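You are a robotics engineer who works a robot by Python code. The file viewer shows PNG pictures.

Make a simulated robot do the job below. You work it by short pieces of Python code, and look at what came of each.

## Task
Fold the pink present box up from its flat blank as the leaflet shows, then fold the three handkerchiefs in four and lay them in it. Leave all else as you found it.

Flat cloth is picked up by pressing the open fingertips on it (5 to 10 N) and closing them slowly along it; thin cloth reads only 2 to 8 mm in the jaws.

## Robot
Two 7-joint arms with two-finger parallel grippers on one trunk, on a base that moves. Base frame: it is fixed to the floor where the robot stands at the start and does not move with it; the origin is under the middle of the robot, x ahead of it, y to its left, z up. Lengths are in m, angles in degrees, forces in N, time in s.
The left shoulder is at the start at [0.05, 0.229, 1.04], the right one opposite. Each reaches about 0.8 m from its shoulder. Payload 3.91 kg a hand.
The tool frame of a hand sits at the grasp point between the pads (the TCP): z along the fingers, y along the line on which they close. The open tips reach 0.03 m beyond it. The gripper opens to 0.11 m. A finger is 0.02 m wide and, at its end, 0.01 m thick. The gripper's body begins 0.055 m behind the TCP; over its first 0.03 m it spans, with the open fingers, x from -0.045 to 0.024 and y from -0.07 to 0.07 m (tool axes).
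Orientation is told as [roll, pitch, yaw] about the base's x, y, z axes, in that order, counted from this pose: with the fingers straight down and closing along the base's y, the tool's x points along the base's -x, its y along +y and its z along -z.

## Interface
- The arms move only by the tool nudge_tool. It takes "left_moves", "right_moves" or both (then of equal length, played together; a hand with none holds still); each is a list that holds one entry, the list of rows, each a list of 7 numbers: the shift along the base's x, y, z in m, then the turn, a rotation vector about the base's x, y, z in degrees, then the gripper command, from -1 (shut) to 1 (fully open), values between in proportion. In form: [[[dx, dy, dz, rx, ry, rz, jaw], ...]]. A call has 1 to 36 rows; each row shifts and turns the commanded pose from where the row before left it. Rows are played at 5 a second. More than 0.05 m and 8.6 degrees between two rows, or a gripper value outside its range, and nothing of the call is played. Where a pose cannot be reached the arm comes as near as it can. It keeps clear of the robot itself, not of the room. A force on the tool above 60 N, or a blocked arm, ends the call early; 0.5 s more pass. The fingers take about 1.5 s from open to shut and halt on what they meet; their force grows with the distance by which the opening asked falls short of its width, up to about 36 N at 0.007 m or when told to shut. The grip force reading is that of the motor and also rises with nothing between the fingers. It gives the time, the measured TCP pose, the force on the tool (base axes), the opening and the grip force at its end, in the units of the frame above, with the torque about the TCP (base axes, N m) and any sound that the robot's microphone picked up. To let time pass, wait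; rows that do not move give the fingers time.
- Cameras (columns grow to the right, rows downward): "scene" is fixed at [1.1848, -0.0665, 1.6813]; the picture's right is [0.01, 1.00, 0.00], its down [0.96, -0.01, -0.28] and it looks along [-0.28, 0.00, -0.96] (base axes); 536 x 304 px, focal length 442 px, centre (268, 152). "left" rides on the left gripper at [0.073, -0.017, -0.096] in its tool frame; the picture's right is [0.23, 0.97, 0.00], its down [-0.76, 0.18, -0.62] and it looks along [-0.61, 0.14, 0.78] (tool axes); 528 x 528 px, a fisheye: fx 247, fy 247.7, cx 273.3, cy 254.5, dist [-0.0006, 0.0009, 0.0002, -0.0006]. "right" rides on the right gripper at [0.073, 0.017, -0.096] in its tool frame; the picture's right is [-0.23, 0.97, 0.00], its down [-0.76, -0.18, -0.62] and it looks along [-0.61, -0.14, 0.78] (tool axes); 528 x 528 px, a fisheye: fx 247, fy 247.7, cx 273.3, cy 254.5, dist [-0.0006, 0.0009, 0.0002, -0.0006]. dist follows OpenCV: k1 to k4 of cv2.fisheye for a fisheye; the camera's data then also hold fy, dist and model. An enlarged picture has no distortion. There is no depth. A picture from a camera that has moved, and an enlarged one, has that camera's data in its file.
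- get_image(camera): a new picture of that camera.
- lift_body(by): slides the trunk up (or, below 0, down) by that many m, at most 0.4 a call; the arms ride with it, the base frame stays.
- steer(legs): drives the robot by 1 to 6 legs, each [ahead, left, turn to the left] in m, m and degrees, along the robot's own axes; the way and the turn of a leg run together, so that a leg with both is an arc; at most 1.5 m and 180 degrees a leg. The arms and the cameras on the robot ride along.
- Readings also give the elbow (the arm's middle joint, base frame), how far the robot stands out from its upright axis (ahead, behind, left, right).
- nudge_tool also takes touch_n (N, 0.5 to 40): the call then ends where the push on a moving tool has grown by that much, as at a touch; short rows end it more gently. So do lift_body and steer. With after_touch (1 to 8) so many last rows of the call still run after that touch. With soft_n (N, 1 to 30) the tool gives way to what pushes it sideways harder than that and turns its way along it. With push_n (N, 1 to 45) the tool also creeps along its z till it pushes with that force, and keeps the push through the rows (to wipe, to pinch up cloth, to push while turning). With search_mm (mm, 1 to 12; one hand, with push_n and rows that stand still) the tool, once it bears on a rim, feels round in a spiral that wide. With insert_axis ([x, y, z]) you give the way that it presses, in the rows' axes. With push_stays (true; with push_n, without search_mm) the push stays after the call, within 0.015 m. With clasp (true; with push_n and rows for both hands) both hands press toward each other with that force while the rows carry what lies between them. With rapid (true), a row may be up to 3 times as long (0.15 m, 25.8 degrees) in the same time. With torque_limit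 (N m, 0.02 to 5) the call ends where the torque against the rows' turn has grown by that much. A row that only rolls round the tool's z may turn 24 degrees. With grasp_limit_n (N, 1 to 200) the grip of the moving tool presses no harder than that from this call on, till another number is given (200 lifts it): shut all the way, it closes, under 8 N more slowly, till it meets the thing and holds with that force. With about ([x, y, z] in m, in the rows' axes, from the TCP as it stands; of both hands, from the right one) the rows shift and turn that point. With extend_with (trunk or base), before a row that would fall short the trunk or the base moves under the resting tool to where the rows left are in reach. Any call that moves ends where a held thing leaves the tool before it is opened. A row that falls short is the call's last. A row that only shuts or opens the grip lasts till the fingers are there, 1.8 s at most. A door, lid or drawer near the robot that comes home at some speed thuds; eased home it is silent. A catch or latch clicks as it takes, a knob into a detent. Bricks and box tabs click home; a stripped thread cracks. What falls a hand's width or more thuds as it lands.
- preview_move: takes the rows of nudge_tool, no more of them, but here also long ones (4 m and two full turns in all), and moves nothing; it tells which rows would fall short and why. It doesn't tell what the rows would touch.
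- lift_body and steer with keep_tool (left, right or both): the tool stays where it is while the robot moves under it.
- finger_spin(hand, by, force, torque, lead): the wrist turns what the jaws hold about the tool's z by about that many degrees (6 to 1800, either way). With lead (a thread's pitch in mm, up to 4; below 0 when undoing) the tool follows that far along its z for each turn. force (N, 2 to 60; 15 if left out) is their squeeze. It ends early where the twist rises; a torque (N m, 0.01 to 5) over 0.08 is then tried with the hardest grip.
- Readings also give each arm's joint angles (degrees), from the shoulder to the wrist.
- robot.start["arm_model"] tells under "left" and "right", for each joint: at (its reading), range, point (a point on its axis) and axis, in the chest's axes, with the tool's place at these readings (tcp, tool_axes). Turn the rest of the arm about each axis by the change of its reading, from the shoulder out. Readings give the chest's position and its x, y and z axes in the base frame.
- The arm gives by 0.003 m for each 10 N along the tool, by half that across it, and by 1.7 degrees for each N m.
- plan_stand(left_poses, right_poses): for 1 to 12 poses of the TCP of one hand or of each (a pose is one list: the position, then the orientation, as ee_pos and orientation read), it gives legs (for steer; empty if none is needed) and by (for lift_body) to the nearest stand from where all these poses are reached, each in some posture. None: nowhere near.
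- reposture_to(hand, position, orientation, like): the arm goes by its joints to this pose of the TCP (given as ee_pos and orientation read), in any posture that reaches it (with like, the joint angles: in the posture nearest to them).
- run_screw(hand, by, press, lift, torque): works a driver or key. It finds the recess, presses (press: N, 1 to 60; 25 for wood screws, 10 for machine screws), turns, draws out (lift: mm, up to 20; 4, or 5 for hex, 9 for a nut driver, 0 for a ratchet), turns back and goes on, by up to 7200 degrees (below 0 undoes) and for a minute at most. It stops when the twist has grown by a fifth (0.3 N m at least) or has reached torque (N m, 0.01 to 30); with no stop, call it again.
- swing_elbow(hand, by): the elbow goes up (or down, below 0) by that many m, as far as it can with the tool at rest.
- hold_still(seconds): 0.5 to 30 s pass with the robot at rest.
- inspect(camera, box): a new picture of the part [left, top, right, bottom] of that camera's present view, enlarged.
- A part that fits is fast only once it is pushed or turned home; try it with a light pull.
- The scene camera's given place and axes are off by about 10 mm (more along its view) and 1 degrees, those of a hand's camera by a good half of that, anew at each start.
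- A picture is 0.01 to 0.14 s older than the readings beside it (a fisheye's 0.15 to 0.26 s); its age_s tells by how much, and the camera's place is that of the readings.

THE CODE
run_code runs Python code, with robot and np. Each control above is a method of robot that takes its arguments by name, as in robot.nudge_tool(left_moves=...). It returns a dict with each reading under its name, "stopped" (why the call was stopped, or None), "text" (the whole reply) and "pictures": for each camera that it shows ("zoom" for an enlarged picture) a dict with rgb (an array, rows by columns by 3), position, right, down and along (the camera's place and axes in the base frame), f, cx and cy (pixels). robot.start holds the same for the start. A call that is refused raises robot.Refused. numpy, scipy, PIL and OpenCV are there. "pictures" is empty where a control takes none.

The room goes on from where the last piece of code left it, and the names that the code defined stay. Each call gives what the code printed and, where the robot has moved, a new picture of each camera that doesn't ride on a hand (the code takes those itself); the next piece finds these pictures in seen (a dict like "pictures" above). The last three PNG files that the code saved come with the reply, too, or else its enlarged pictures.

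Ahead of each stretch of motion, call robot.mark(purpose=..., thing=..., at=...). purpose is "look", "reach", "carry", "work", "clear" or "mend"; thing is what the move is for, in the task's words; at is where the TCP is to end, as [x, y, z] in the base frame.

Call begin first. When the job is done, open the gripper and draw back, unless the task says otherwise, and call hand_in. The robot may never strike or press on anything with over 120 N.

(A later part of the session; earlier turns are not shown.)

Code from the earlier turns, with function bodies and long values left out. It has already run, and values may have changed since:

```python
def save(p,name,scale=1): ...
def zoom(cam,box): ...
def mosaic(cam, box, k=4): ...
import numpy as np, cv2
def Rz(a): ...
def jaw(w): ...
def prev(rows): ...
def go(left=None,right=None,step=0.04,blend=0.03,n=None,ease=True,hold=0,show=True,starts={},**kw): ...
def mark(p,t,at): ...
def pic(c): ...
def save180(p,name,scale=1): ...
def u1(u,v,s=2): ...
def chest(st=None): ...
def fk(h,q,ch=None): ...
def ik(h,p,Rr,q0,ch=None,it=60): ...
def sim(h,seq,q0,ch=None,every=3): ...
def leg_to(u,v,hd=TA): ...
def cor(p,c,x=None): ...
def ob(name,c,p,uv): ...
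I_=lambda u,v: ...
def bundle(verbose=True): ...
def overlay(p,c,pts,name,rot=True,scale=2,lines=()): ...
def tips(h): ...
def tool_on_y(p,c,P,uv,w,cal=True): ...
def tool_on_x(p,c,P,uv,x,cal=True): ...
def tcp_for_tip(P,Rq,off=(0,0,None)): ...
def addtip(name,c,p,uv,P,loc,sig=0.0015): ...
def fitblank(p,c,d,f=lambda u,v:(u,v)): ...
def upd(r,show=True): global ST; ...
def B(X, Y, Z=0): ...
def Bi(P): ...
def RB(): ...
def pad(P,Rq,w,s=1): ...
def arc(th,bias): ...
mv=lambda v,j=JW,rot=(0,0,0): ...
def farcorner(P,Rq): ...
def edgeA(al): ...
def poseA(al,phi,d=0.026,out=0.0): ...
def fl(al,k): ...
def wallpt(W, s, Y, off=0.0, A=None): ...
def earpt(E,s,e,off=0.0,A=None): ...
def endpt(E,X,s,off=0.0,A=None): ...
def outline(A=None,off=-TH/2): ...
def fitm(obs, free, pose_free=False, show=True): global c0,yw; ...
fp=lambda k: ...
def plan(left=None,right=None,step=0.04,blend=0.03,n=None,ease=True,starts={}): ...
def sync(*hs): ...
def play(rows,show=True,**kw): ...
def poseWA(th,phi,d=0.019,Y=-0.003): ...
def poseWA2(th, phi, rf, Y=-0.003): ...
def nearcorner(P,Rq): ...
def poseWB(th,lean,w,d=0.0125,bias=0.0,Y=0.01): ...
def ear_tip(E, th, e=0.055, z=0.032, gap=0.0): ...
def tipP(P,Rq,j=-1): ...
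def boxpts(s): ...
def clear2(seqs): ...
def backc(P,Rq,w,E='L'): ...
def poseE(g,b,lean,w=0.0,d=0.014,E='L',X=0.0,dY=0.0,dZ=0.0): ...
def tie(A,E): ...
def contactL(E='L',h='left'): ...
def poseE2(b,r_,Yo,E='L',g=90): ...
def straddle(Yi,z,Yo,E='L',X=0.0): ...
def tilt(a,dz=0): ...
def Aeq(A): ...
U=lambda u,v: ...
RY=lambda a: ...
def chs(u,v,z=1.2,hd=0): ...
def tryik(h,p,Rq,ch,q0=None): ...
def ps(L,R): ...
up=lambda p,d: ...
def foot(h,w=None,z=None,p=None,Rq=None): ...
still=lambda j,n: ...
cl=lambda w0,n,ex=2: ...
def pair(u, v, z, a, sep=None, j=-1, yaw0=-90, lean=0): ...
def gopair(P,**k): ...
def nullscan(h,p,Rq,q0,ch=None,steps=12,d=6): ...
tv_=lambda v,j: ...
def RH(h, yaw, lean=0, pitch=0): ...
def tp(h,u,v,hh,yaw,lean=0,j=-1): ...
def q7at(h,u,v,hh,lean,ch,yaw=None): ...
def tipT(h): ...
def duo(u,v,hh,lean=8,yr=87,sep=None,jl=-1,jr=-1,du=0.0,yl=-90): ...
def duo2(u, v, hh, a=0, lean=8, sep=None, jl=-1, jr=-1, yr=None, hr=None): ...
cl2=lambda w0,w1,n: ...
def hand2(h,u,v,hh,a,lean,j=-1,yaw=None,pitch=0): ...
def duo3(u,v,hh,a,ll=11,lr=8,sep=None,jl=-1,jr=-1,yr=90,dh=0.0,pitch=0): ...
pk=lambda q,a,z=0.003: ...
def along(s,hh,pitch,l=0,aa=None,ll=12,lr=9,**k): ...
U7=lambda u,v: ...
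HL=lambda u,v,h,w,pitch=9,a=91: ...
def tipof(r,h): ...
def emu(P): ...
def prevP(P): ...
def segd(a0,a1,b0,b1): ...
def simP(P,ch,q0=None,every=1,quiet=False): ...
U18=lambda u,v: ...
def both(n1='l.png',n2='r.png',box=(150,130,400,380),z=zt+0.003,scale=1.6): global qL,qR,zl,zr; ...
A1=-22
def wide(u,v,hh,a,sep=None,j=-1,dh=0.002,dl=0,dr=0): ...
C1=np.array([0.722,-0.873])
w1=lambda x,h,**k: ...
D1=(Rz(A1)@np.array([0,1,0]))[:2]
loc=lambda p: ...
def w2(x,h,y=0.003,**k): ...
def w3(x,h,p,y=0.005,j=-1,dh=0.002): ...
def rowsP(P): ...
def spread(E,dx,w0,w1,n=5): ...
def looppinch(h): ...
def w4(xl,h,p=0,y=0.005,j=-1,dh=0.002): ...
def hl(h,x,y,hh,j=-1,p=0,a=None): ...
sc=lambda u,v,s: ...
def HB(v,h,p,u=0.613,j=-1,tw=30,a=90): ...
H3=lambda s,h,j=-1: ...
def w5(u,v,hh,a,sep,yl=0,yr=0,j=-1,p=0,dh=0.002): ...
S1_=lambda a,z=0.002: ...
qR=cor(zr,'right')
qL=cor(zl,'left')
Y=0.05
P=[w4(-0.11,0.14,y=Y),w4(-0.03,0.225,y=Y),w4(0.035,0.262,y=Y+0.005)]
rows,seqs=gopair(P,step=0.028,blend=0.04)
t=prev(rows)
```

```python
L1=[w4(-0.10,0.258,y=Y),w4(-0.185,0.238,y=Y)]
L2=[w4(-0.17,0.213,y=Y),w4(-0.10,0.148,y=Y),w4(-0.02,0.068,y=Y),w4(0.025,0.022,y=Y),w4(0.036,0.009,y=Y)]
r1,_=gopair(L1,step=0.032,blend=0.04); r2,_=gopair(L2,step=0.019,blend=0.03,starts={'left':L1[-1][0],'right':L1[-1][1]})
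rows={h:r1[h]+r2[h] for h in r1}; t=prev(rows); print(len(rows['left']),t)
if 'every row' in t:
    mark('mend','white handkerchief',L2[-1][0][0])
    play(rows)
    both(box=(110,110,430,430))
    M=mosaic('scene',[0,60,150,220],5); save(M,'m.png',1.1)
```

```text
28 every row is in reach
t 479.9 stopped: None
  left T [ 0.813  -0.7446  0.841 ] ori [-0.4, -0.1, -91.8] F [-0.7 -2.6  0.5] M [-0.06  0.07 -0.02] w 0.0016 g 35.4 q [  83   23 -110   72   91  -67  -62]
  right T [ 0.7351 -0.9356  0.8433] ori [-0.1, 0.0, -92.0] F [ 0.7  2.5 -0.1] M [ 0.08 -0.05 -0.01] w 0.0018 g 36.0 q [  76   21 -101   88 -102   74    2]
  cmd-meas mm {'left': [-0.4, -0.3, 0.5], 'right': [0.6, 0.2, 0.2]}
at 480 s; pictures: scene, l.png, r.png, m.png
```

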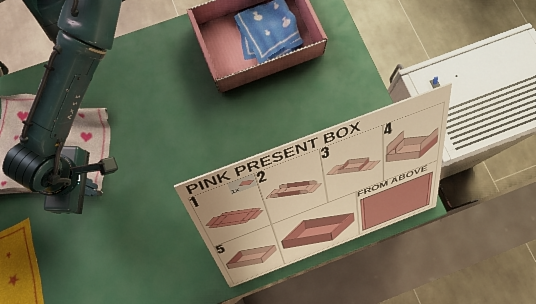

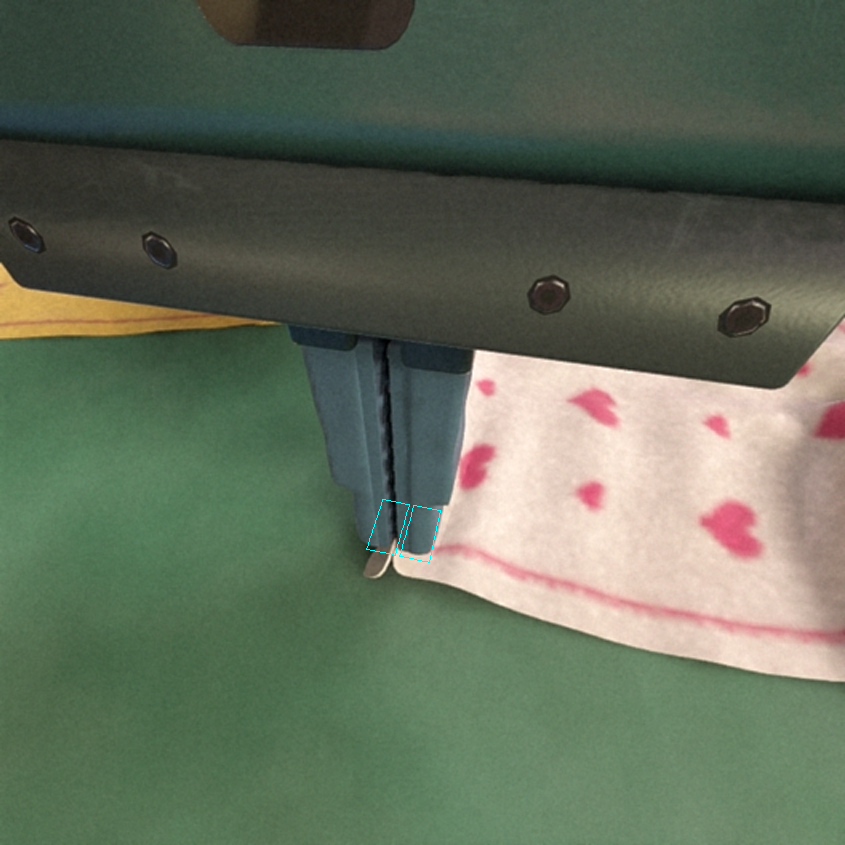

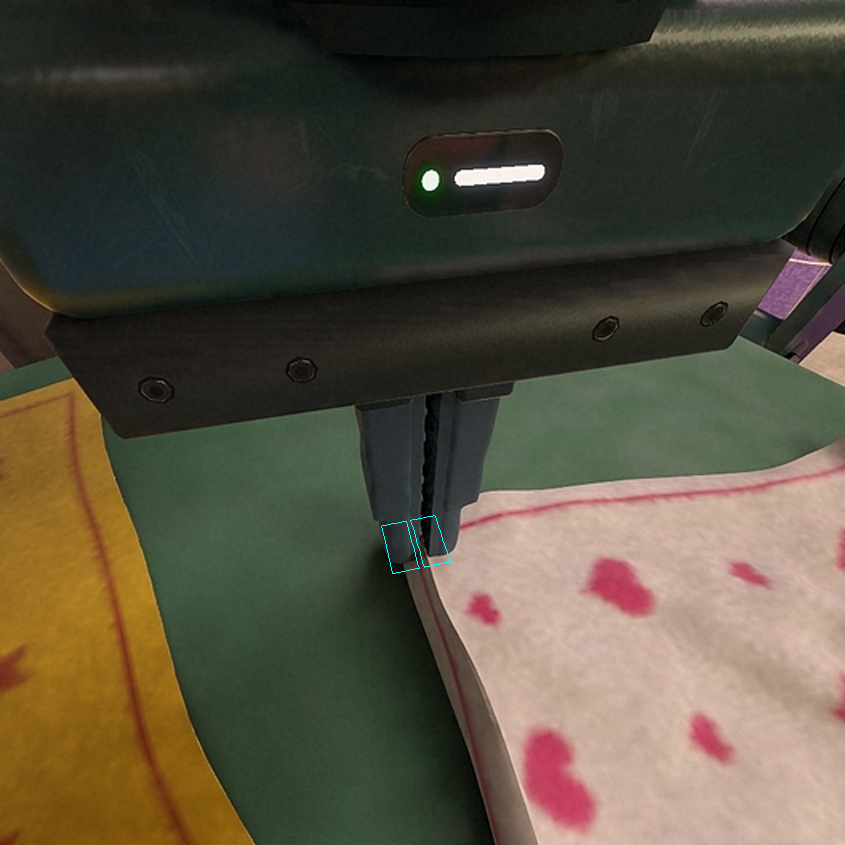

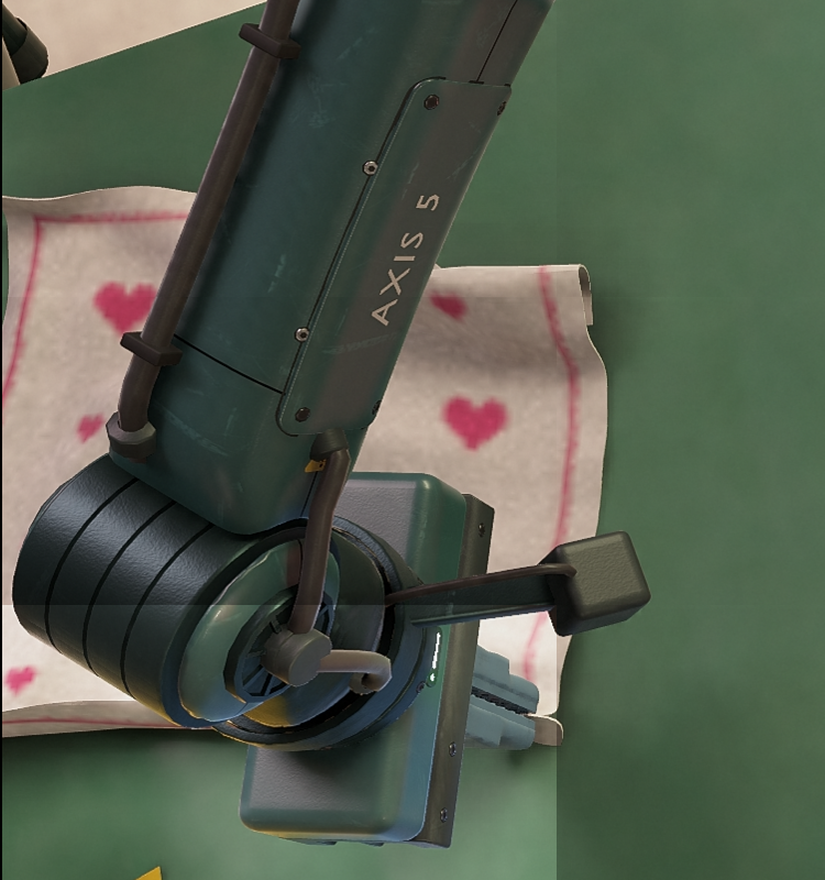

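```python
hs=[loc(pk(qL,U(*a),0.004))[0] for a in ((590,494),(732,529),(594,406),(717,425))]+[loc(pk(qR,U(*a),0.006))[0] for a in ((620,588),(748,574),(711,738))]; print(hs)
xm=-0.064; j=jaw(0.036)
P2=[w4(0.038,0.006,y=Y),w4(0.042,0.006,y=Y,j=jaw(0.012)),w4(0.046,0.007,y=Y,j=jaw(0.022)),w4(0.047,0.02,y=Y,j=jaw(0.028)),w4(0.04,0.04,y=Y,j=j),w4(0.018,0.052,y=Y,j=j),w4(-0.012,0.054,y=Y,j=j),w4(-0.04,0.048,y=Y,j=j),w4(xm+0.006,0.038,y=Y,j=j),w4(xm,0.031,y=Y,j=j)]
rows=rowsP(P2); t=prev(rows); print(t)
if 'every row' in t:
    mark('reach','white handkerchief',P2[-1][0][0])
    play(rows)
    both(box=(110,110,430,430))
    M=mosaic('scene',[0,60,150,220],5); save(M,'m.png',1.1)
```

```text
[np.float64(-0.024), np.float64(-0.0692), np.float64(-0.0266), np.float64(-0.0737), np.float64(-0.0269), np.float64(-0.0725), np.float64(-0.0281)]
every row is in reach
t 482.3 stopped: None
  left T [ 0.7202 -0.7069  0.8631] ori [-0.2, 0.0, -91.8] F [ 0.3 -0.1  0. ] M [0.02 0.06 0.01] w 0.0363 g 0.1 q [  87   39 -113  102   82  -66  -47]
  right T [ 0.6418 -0.8984  0.8652] ori [-0.1, -0.5, -91.6] F [-0.   0.2 -0.3] M [-0.03  0.01  0.  ] w 0.0357 g 0.1 q [  77   19 -102  106 -107   78   22]
  cmd-meas mm {'left': [-0.3, -0.5, 0.4], 'right': [1.1, 0.4, 0.3]}
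at 482 s; pictures: scene, l.png, r.png, m.png
```

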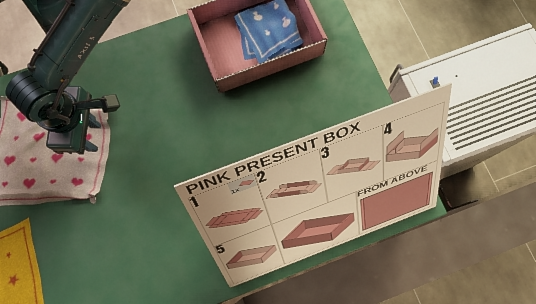

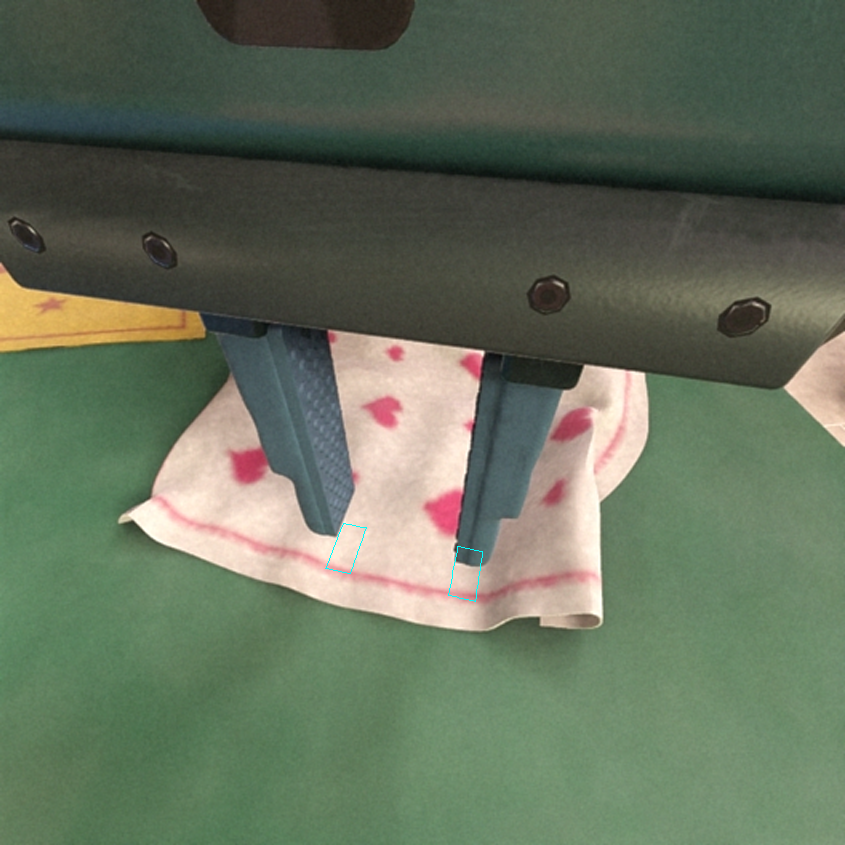

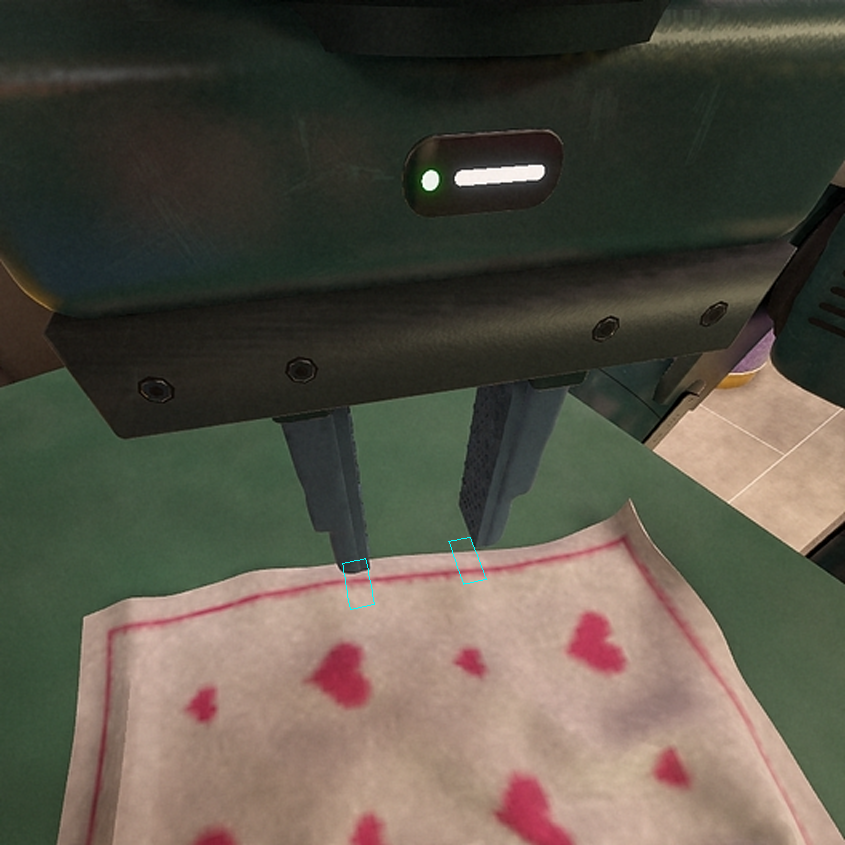

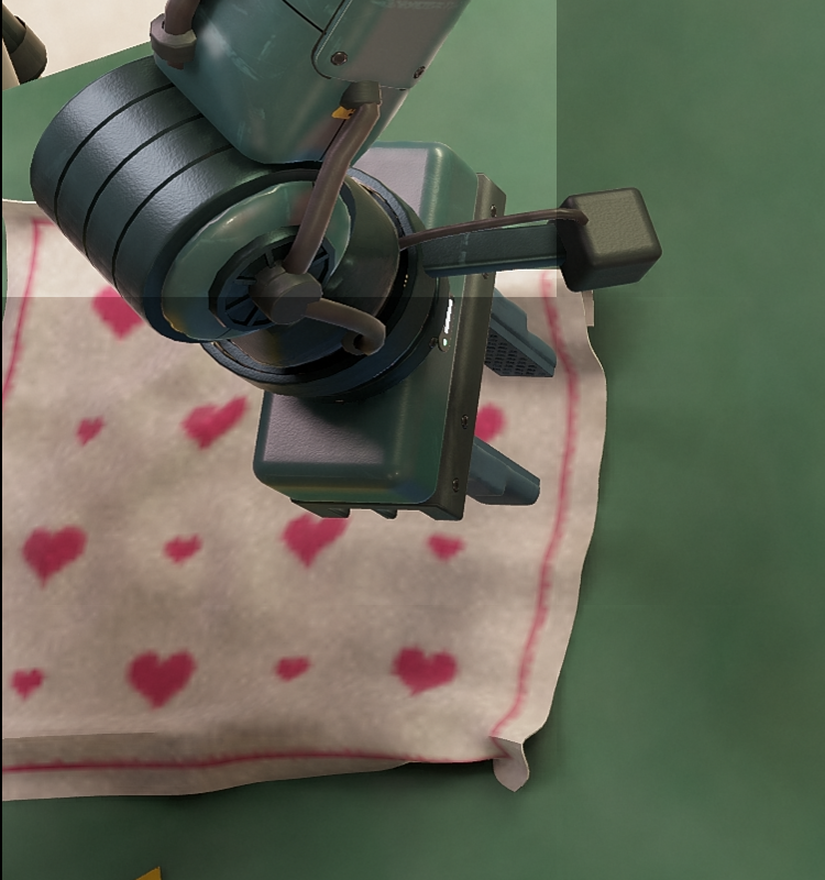

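```python
for a in [(247,465),(383,411),(445,512),(395,353),(330,604),(400,617),(470,630)]: print('L',a,loc(pk(qL,U(*a),0.002)))
for a in [(83,616),(202,704),(342,675),(470,662),(597,643),(340,563),(420,556),(480,553)]: print('R',a,loc(pk(qR,U(*a),0.0045)))
qS=cor(M,'scene')
for a in [(426,670),(444,546),(316,538),(214,422),(183,549),(54,551),(90,430),(603,480)]: print('S',a,loc(pk(qS,sc(*a,1.1),0.002)))
print(loc(tipT('left')),loc(tipT('right')))
```

```text
L (247, 465) [0.0142 0.1239]
L (383, 411) [-0.0352  0.0778]
L (445, 512) [-0.0749  0.1287]
L (395, 353) [-0.0297  0.0322]
L (330, 604) [-0.0424  0.1756]
L (400, 617) [-0.0674  0.1747]
L (470, 630) [-0.0915  0.1737]
R (83, 616) [ 0.0589 -0.0627]
R (202, 704) [ 0.0144 -0.0219]
R (342, 675) [-0.0317 -0.0204]
R (470, 662) [-0.0759 -0.0145]
R (597, 643) [-0.1226 -0.0103]
R (340, 563) [-0.0368 -0.063 ]
R (420, 556) [-0.0691 -0.0588]
R (480, 553) [-0.0935 -0.0546]
S (426, 670) [0.0134 0.1222]
S (444, 546) [-0.0325  0.1227]
S (316, 538) [-0.0346  0.0753]
S (214, 422) [-0.078   0.0308]
S (183, 549) [-0.0296  0.0271]
S (54, 551) [-0.0281 -0.0202]
S (90, 430) [-0.0742 -0.0149]
S (603, 480) [-0.0584  0.178 ]
[-0.064   0.1534] [-0.0649 -0.0538]
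at 482 s; pictures: none, as the robot has not moved
```

```python
L=[hl('left',-0.054,0.157,0.016,j),hl('left',-0.054,0.157,0.006,j)]; R=[hl('right',-0.053,-0.043,0.018,j),hl('right',-0.053,-0.043,0.008,j)]
mark('reach','white handkerchief',L[-1][0])
go(L,R,n=4,blend=0.008,show=False)
mark('work','white handkerchief',L[-1][0]-[0,0,0.006])
play({'left':still(j,4),'right':still(j,4)},push_n=7,show=False)
r=play({'left':cl2(0.036,0.016,4),'right':cl2(0.036,0.016,4)},push_n=7,grasp_limit_n=30)
both(box=(110,110,430,430))
S=0.203; VC=-0.83
Pa=[w5(0.69,-0.805,0.04,A1,0.201),w5(0.66,-0.81,0.135,-18,S,p=5),w5(0.56,-0.825,0.155,-5,S,p=18),w5(0.478,VC,0.135,0,S,p=26),w5(0.472,VC,0.085,0,S,p=28)]
Pb=[w5(0.485,VC,0.066,0,S,p=28),w5(0.52,VC,0.052,0,S,p=27),w5(0.58,VC,0.038,2,S,p=23),w5(0.65,VC+0.005,0.024,10,S,p=17),w5(0.70,VC+0.012,0.013,16,S,p=12)]
prevP(Pa+Pb); _=simP(Pa+Pb,None)
```

```text
t 487.3 stopped: None
  left T [ 0.7316 -0.7067  0.8326] ori [0.1, 0.2, -91.9] F [-0.1  0.5  8.6] M [0.05 0.   0.  ] w 0.0018 g 36.2 q [  84   36 -115   96   81  -63  -49]
  right T [ 0.6561 -0.8928  0.8352] ori [0.0, -0.2, -91.6] F [0.5 0.5 5.5] M [0.02 0.   0.  ] w 0.0018 g 35.7 q [  74   17 -104  100 -109   75   18]
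  cmd-meas mm {'left': [0.0, 0.0, 0.0], 'right': [0.0, 0.0, 0.0]}
every row is in reach
0 [  88   38 -113  100   84  -67  -48] [  78   19 -101  105 -105   79   20] err 0.000 0.000 ff,fh,hf,hh [0.201 0.201 0.201 0.201] hands 0.056
1 [  99   41 -108  110   96  -79  -42] [ 86  23 -93 113 -91  86  17] err 0.000 0.000 ff,fh,hf,hh [0.203 0.203 0.203 0.203] hands 0.058
2 [ 100   45 -107  126  107  -83  -18] [ 84  28 -89 121 -78  88   8] err 0.000 0.000 ff,fh,hf,hh [0.203 0.203 0.203 0.203] hands 0.058
3 [  96   46 -111  137  107  -76   -5] [ 79  27 -92 128 -77  86  10] err 0.000 0.000 ff,fh,hf,hh [0.203 0.203 0.203 0.203] hands 0.058
4 [  89   44 -116  134  100  -72   -6] [ 73  27 -98 125 -83  82   7] err 0.000 0.000 ff,fh,hf,hh [0.203 0.203 0.203 0.203] hands 0.058
5 [  87   43 -117  129   98  -72   -9] [ 72  27 -99 121 -85  82   3] err 0.000 0.000 ff,fh,hf,hh [0.203 0.203 0.203 0.203] hands 0.058
6 [  86   42 -116  122   99  -72  -15] [ 72  27 -99 114 -85  82  -3] err 0.000 0.000 ff,fh,hf,hh [0.203 0.203 0.203 0.203] hands 0.058
7 [  86   40 -115  113   99  -72  -19] [ 73  24 -98 104 -86  84 -13] err 0.000 0.000 ff,fh,hf,hh [0.203 0.203 0.203 0.203] hands 0.058
8 [  86   39 -115  106   96  -69  -17] [ 75  18 -98  87 -89  85 -31] err 0.000 0.000 ff,fh,hf,hh [0.203 0.203 0.203 0.203] hands 0.058
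9 [  85   38 -115  101   93  -66  -14] [ 75  12 -99  74 -92  83 -44] err 0.000 0.000 ff,fh,hf,hh [0.203 0.203 0.203 0.203] hands 0.058
at 487 s; pictures: scene, l.png, r.png
```

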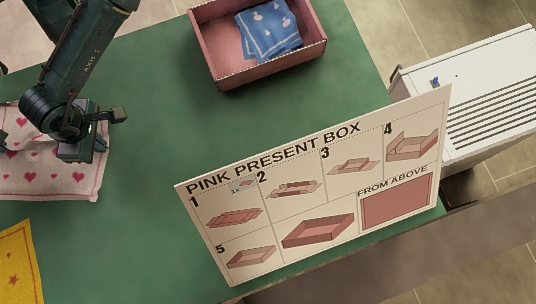

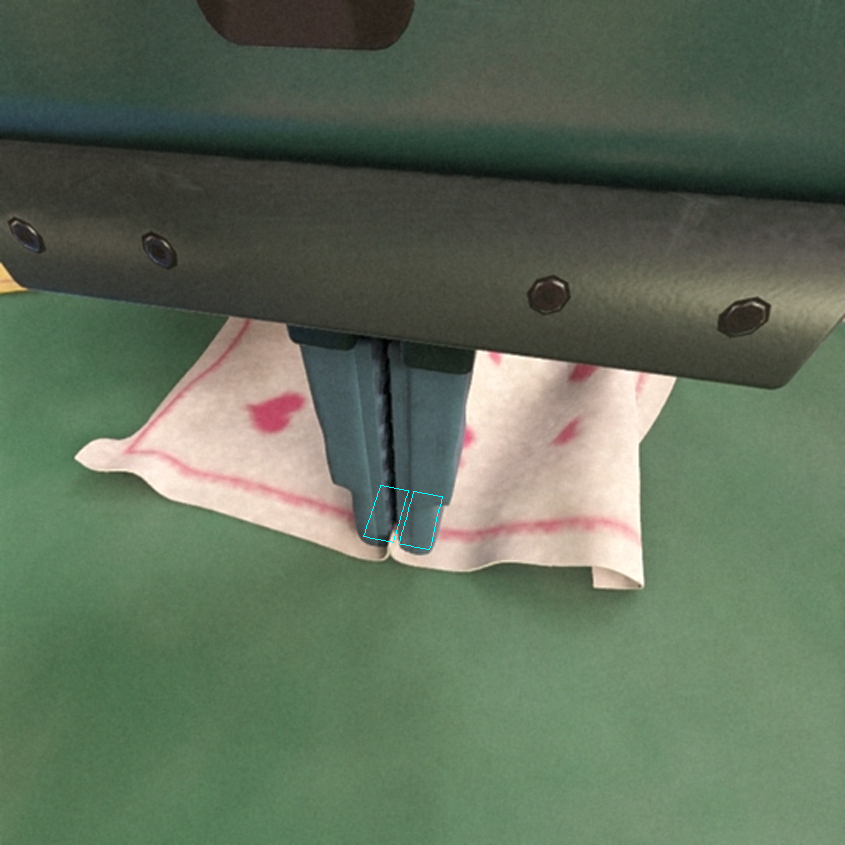

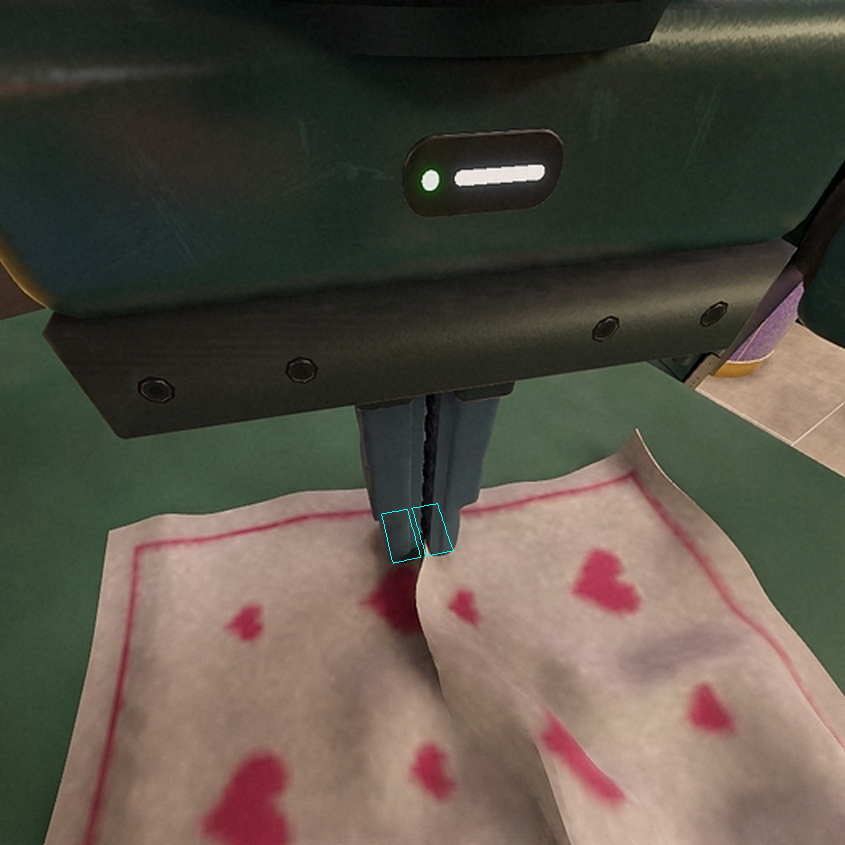

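```python
print('table edge',pk(qS,sc(5,93,1.1),0),pk(qS,sc(255,5,1.1),0))
rows,seqs=gopair(Pa[:4],step=0.028,blend=0.05); print(len(rows['left']))
mark('work','white handkerchief',Pa[3][0][0])
play(rows); sync()
both(box=(130,60,420,350))
M=mosaic('scene',[0,0,134,110],5); save(M,'m.png',1.2)
```

```text
table edge [ 0.5008 -0.8616] [ 0.4994 -0.7625]
15
t 490.8 stopped: None
  left T [ 0.4889 -0.7278  0.9612] ori [-26.5, 0.0, -69.3] F [ 1.1 -0.5  0.3] M [ 0.05  0.11 -0.05] w 0.0018 g 35.7 q [  95   46 -111  137  107  -76   -5]
  right T [ 0.4888 -0.9318  0.9636] ori [-26.4, -0.2, -69.8] F [ 0.6  0.3 -1. ] M [-0.03  0.1   0.  ] w 0.0018 g 35.9 q [ 78  27 -92 128 -77  86  10]
  cmd-meas mm {'left': [0.1, -0.7, 3.8], 'right': [0.2, 0.3, 3.4]}
at 492 s; pictures: scene, l.png, r.png, m.png
```

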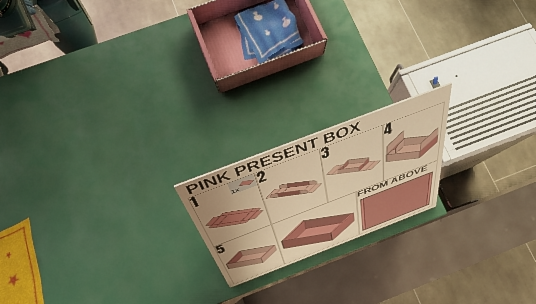

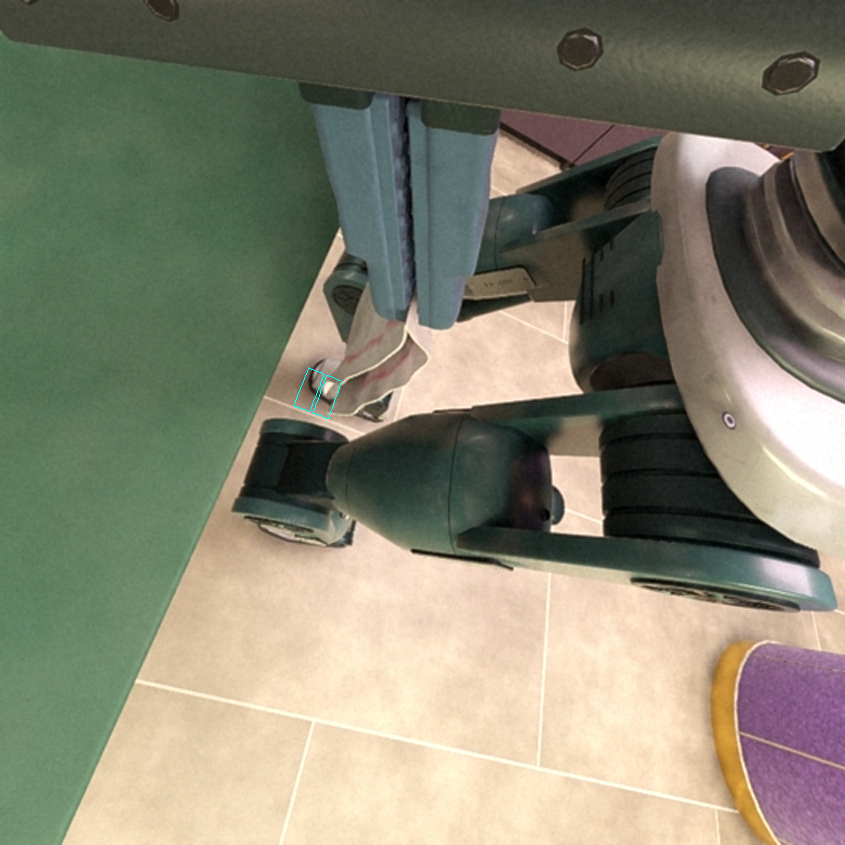

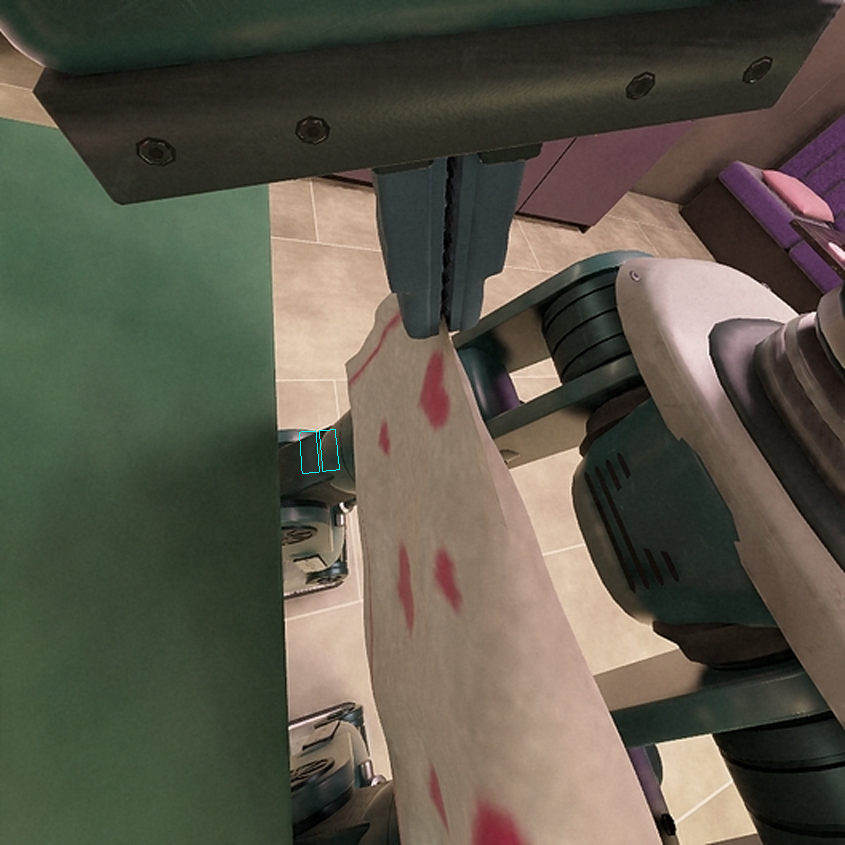

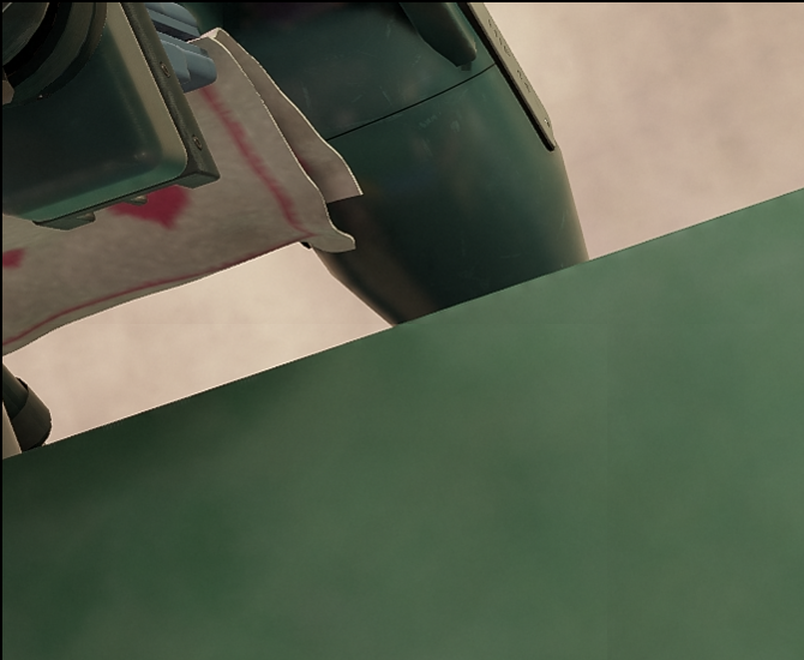

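```python
Pb=[w5(0.478,VC,0.085,0,S,p=28),w5(0.488,VC,0.062,0,S,p=28),w5(0.52,VC,0.048,0,S,p=27),w5(0.58,VC,0.036,1,S,p=23),w5(0.65,VC+0.005,0.023,9,S,p=17),w5(0.70,VC+0.012,0.012,16,S,p=12)]
rows,seqs=gopair(Pb,step=0.016,blend=0.03); t=prev(rows); print(len(rows['left']),t)
if 'every row' in t:
    mark('work','white handkerchief',Pb[-1][0][0])
    play(rows)
    both(box=(90,90,450,450))
    M=mosaic('scene',[0,30,150,190],5); save(M,'m.png',1.1)
```

```text
22 every row is in reach
t 496.3 stopped: None
  left T [ 0.6767 -0.7188  0.844 ] ori [-11.8, 0.1, -53.9] F [ 0.5 -0.5  0. ] M [ 0.04  0.09 -0.04] w 0.0018 g 36.4 q [  85   38 -115  101   93  -66  -13]
  right T [ 0.7334 -0.9144  0.846 ] ori [-11.7, 0.2, -53.6] F [ 0.   0.1 -0.9] M [-0.03  0.04 -0.01] w 0.0016 g 36.1 q [ 75  13 -98  75 -93  83 -44]
  cmd-meas mm {'left': [0.3, -0.2, -0.0], 'right': [-0.4, 0.3, -0.0]}
at 496 s; pictures: scene, l.png, r.png, m.png
```

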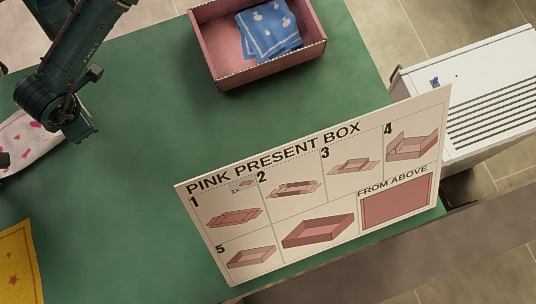

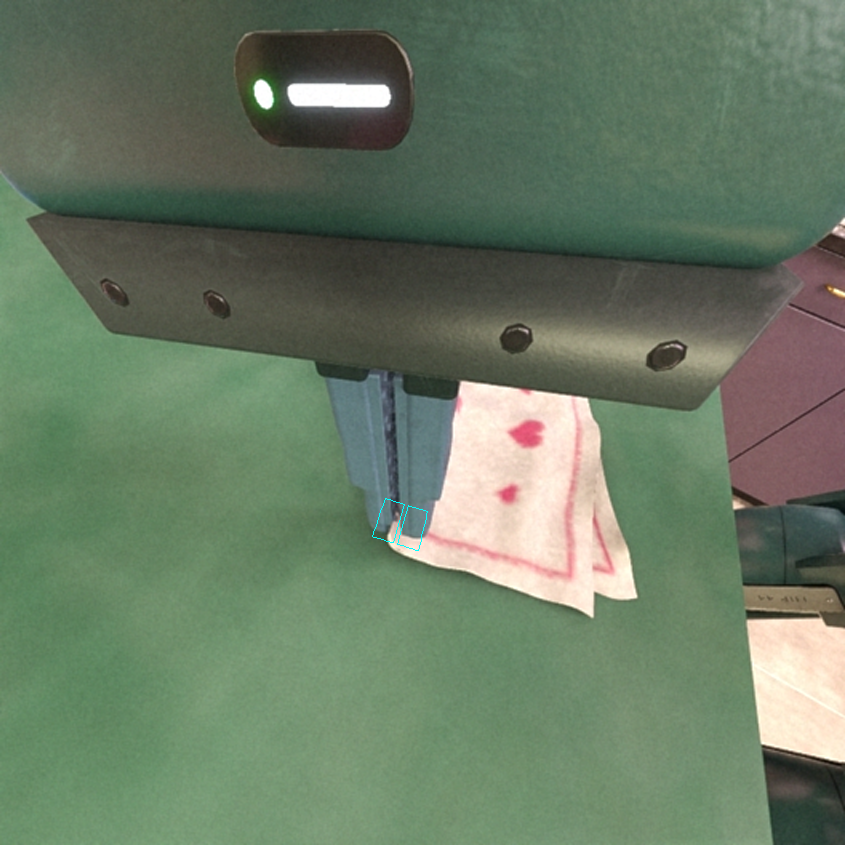

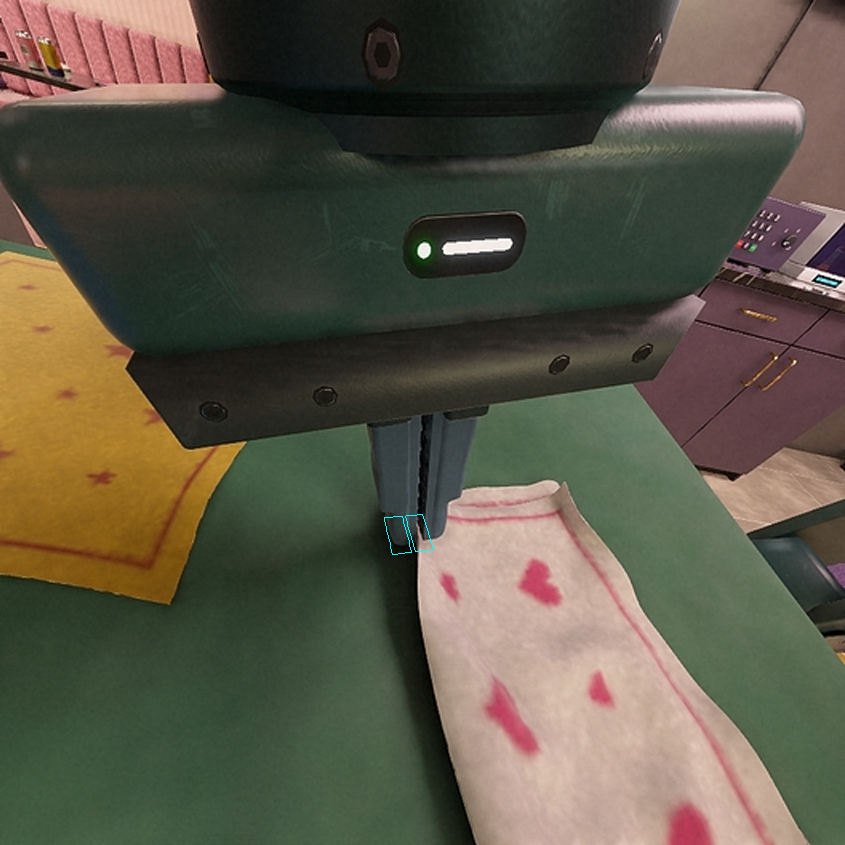

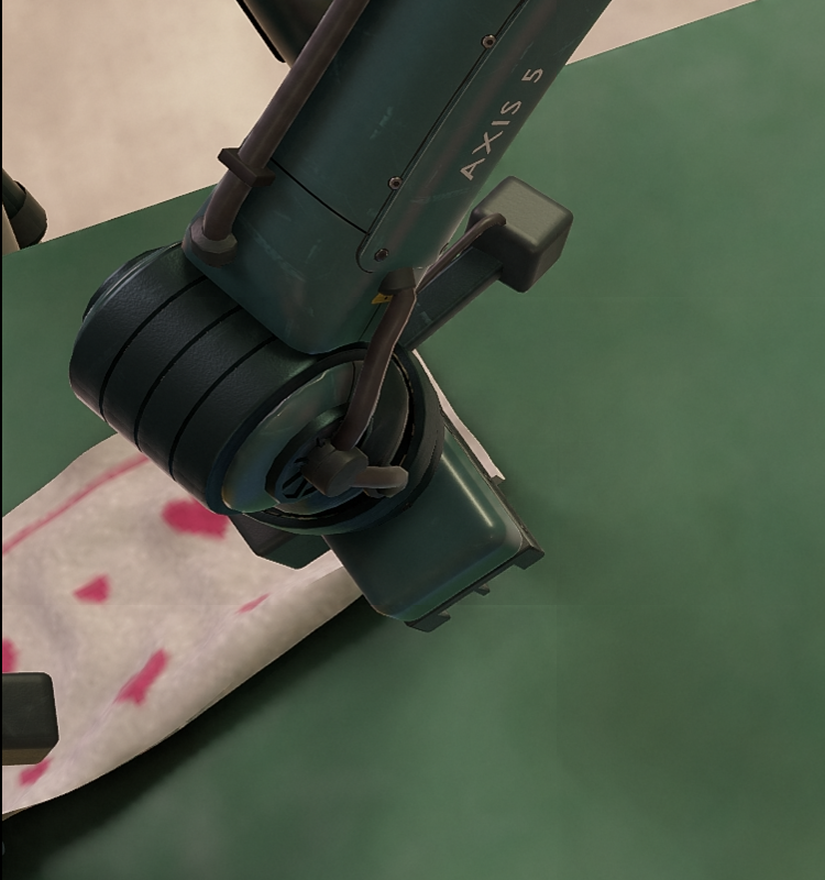

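```python
pts={'topL':pk(qL,U(593,616),0.003),'botL':pk(qL,U(636,598),0.002),'topR':pk(qR,U(566,482),0.012),'botR':pk(qR,U(555,481),0.005)}
print(pts)
A2=16; E2=(Rz(A2)@np.array([1,0,0]))[:2]; D2=(Rz(A2)@np.array([0,1,0]))[:2]; C2=(tipT('left')[:2]+tipT('right')[:2])/2
loc2=lambda p:np.array([(np.asarray(p)[:2]-C2)@E2,(np.asarray(p)[:2]-C2)@D2]).round(4)
print({k:loc2(v) for k,v in pts.items()},C2)
cm=C2-0.05*E2
def dd(u,v,h,a,p=0,sep=0.076,j=-1,ll=11,lr=8): return duo3(u,v,h,a,ll,lr,sep,j,j,90,0.003,p)
Q=[w5(*C2,0.06,A2,0.21),dd(*cm,0.07,-50,sep=0.17),dd(*cm,0.03,-74),dd(*cm,0.003,-74),dd(*cm,0.14,-70),dd(0.56,-0.81,0.16,-35,15),dd(0.478,-0.79,0.135,-10,24),dd(0.475,-0.79,0.075,-8,26),dd(0.52,-0.79,0.048,-8,24),dd(0.58,-0.79,0.036,-12,18),dd(0.65,-0.80,0.015,-20,10)]
prevP(Q); _=simP(Q,None)
```

```text
{'topL': array([ 0.5828, -0.7295]), 'botL': array([ 0.5652, -0.7497]), 'topR': array([ 0.6381, -0.9605]), 'botR': array([ 0.6393, -0.9669])}
{'topL': array([-0.0884,  0.1174]), 'botL': array([-0.1109,  0.1028]), 'topR': array([-0.0989, -0.1199]), 'botR': array([-0.0996, -0.1264])} [ 0.7002 -0.818 ]
every row is in reach
0 [  93   41 -117  115   82  -67    1] [  80   20  -98   92 -100   79  -33] err 0.000 0.000 ff,fh,hf,hh [0.21 0.21 0.21 0.21] hands 0.065
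1 [  90   31 -110   95  100  -68  -79] [  87   18 -109  124 -111   72 -110] err 0.000 0.000 ff,fh,hf,hh [0.241 0.238 0.237 0.211] hands 0.108
2 [  85   22 -111   92   96  -68  -96] [  80    9 -109  109 -114   74  -90] err 0.000 0.000 ff,fh,hf,hh [0.146 0.145 0.145 0.117] hands 0.014
3 [  82   21 -112   90   94  -66  -96] [  78    8 -111  106 -117   72  -90] err 0.000 0.000 ff,fh,hf,hh [0.146 0.145 0.145 0.117] hands 0.014
4 [  96   26 -105  100  105  -77  -90] [  92   11  -98  115 -100   82  -95] err 0.000 0.000 ff,fh,hf,hh [0.147 0.145 0.145 0.117] hands 0.014
5 [ 102   34 -108  119  112  -77  -45] [  88   19  -92  126  -90   72 -128] err 0.000 0.000 ff,fh,hf,hh [0.147 0.145 0.145 0.117] hands 0.014
6 [ 100   45 -116  137  109  -66  -16] [  81   14  -94  123  -84   71 -152] err 0.000 0.000 ff,fh,hf,hh [0.147 0.145 0.145 0.117] hands 0.014
7 [  92   43 -122  132  101  -61  -16] [  74   14 -101  118  -89   67 -159] err 0.000 0.000 ff,fh,hf,hh [0.147 0.145 0.145 0.117] hands 0.014
8 [  90   41 -122  123  101  -61  -23] [  73   14 -102  110  -89   67 -167] err 0.000 0.000 ff,fh,hf,hh [0.147 0.145 0.145 0.117] hands 0.014
9 [  90   38 -120  113  101  -61  -33] [  75   14 -102  104  -92   67 -169] err 0.000 0.000 ff,fh,hf,hh [0.147 0.145 0.145 0.117] hands 0.014
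10 [  87   32 -118  100   99  -60  -47] [  75   14 -103   97  -99   65 -165] err 0.000 0.000 ff,fh,hf,hh [0.147 0.145 0.145 0.117] hands 0.014
at 496 s; pictures: scene
```

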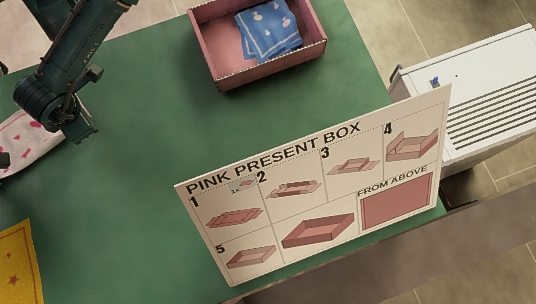

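```python
w6=lambda x,h,p,j=-1:w5(*(C2+x*E2),h,A2,S,j=j,p=p)
P=[w6(0.004,0.009,12),w6(0.010,0.008,12,jaw(0.013)),w6(0.016,0.008,11,jaw(0.024)),w6(0.023,0.011,9,jaw(0.028)),w6(0.026,0.024,7,jaw(0.030))]
rows=rowsP(P); j5=jaw(0.05)
cm=C2-0.046*E2-0.004*D2
Q=[w5(*(C2+0.02*E2),0.055,A2-4,0.21,-5,10,j=jaw(0.035),p=3),dd(*(cm+0.02*E2),0.07,-32,sep=0.19,j=j5,ll=5,lr=4),dd(*cm,0.06,-68,sep=0.11,j=j5),dd(*cm,0.036,-74,sep=0.078,j=j5)]
r2,seqs=gopair(Q,step=0.04,blend=0.03,starts={'left':P[-1][0],'right':P[-1][1]})
rows={h:rows[h]+r2[h] for h in rows}; t=prev(rows); print(len(rows['left']),t,clear2(seqs).round(3))
if 'every row' in t and clear2(seqs).min()>0.01:
    mark('reach','white handkerchief',Q[-1][0][0])
    play(rows)
    both(box=(100,80,440,420))
```

```text
33 every row is in reach [0.058 0.059 0.059 0.058 0.058 0.057 0.063 0.072 0.067 0.065 0.066 0.061 0.059 0.061 0.064 0.071 0.076 0.079 0.079 0.08  0.078 0.072 0.064 0.057
 0.051 0.046 0.041 0.025 0.016]
t 503.4 stopped: None
  left T [ 0.6996 -0.8226  0.8686] ori [0.1, -11.0, -144.0] F [ 0.8 -0.3  0.4] M [ 0.04  0.09 -0.01] w 0.0492 g 0.1 q [  85   22 -109   91   96  -70  -96]
  right T [ 0.6167 -0.8469  0.8702] ori [0.4, -7.9, 36.2] F [-0.3  0.1  0. ] M [-0.   -0.03 -0.01] w 0.0504 g 0.2 q [  78   11 -105  109 -115   77  -92]
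  cmd-meas mm {'left': [-0.4, 0.2, -0.6], 'right': [-0.5, 0.6, 1.1]}
at 503 s; pictures: scene, l.png, r.png
```

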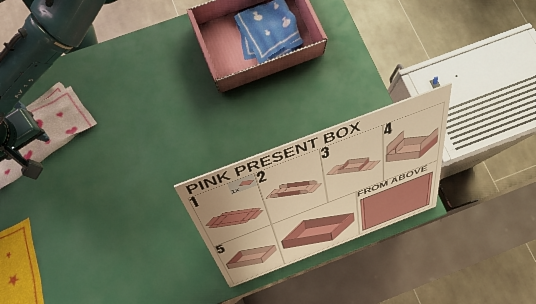

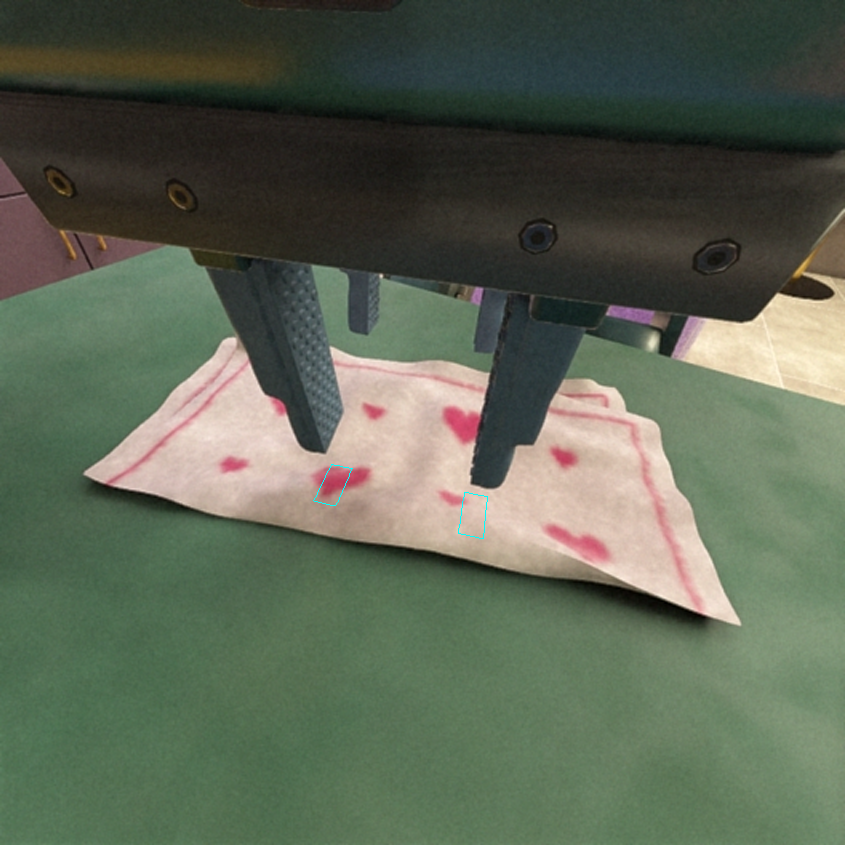

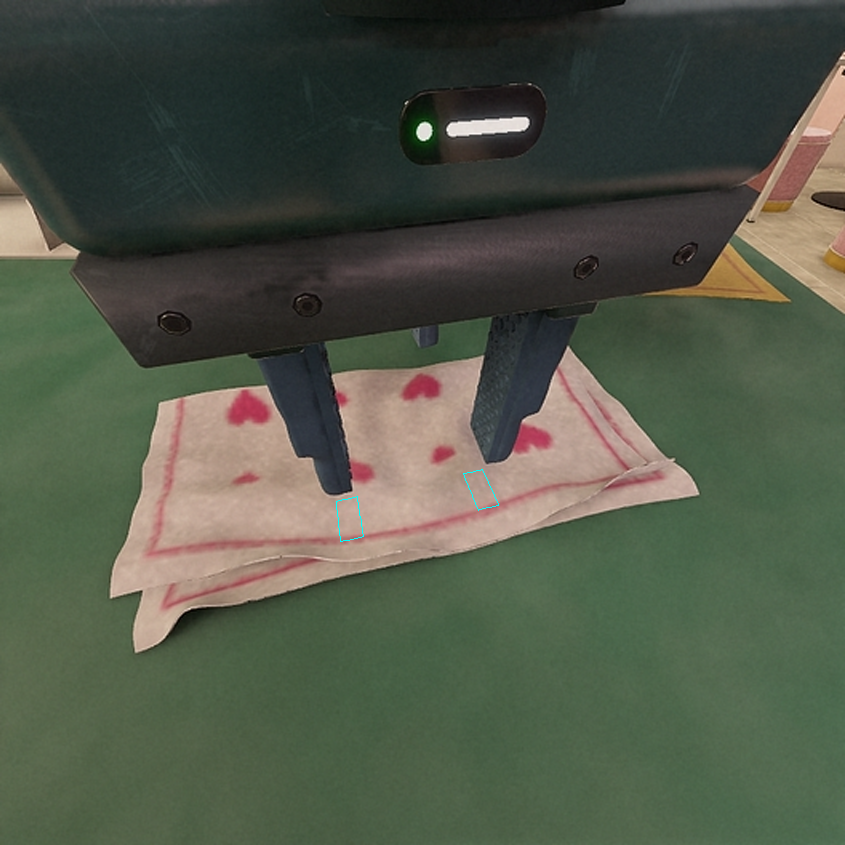

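```python
for a,z in [((83,473),0.006),((741,625),0.006),((400,545),0.005),((342,480),0.007),((451,497),0.007)]: print('L',a,loc2(pk(qL,U(*a),z)))
for a,z in [((110,598),0.005),((135,653),0.004),((699,493),0.004),((675,460),0.012),((420,555),0.006),((360,470),0.007),((443,454),0.007)]: print('R',a,loc2(pk(qR,U(*a),z)))
print(loc2(tipT('left')),loc2(tipT('right')))
```

```text
L (83, 473) [ 0.0152 -0.1328]
L (741, 625) [0.0159 0.113 ]
L (400, 545) [0.0146 0.0004]
L (342, 480) [-0.0066 -0.0292]
L (451, 497) [-0.0092  0.0155]
R (110, 598) [-0.097   0.1165]
R (135, 653) [-0.1186  0.1033]
R (699, 493) [-0.1115 -0.1259]
R (675, 460) [-0.0978 -0.1207]
R (420, 555) [-0.1097 -0.0001]
R (360, 470) [-0.0638  0.0168]
R (443, 454) [-0.0645 -0.0231]
[-0.0066 -0.0043] [-0.0848 -0.0046]
at 503 s; pictures: none, as the robot has not moved
```

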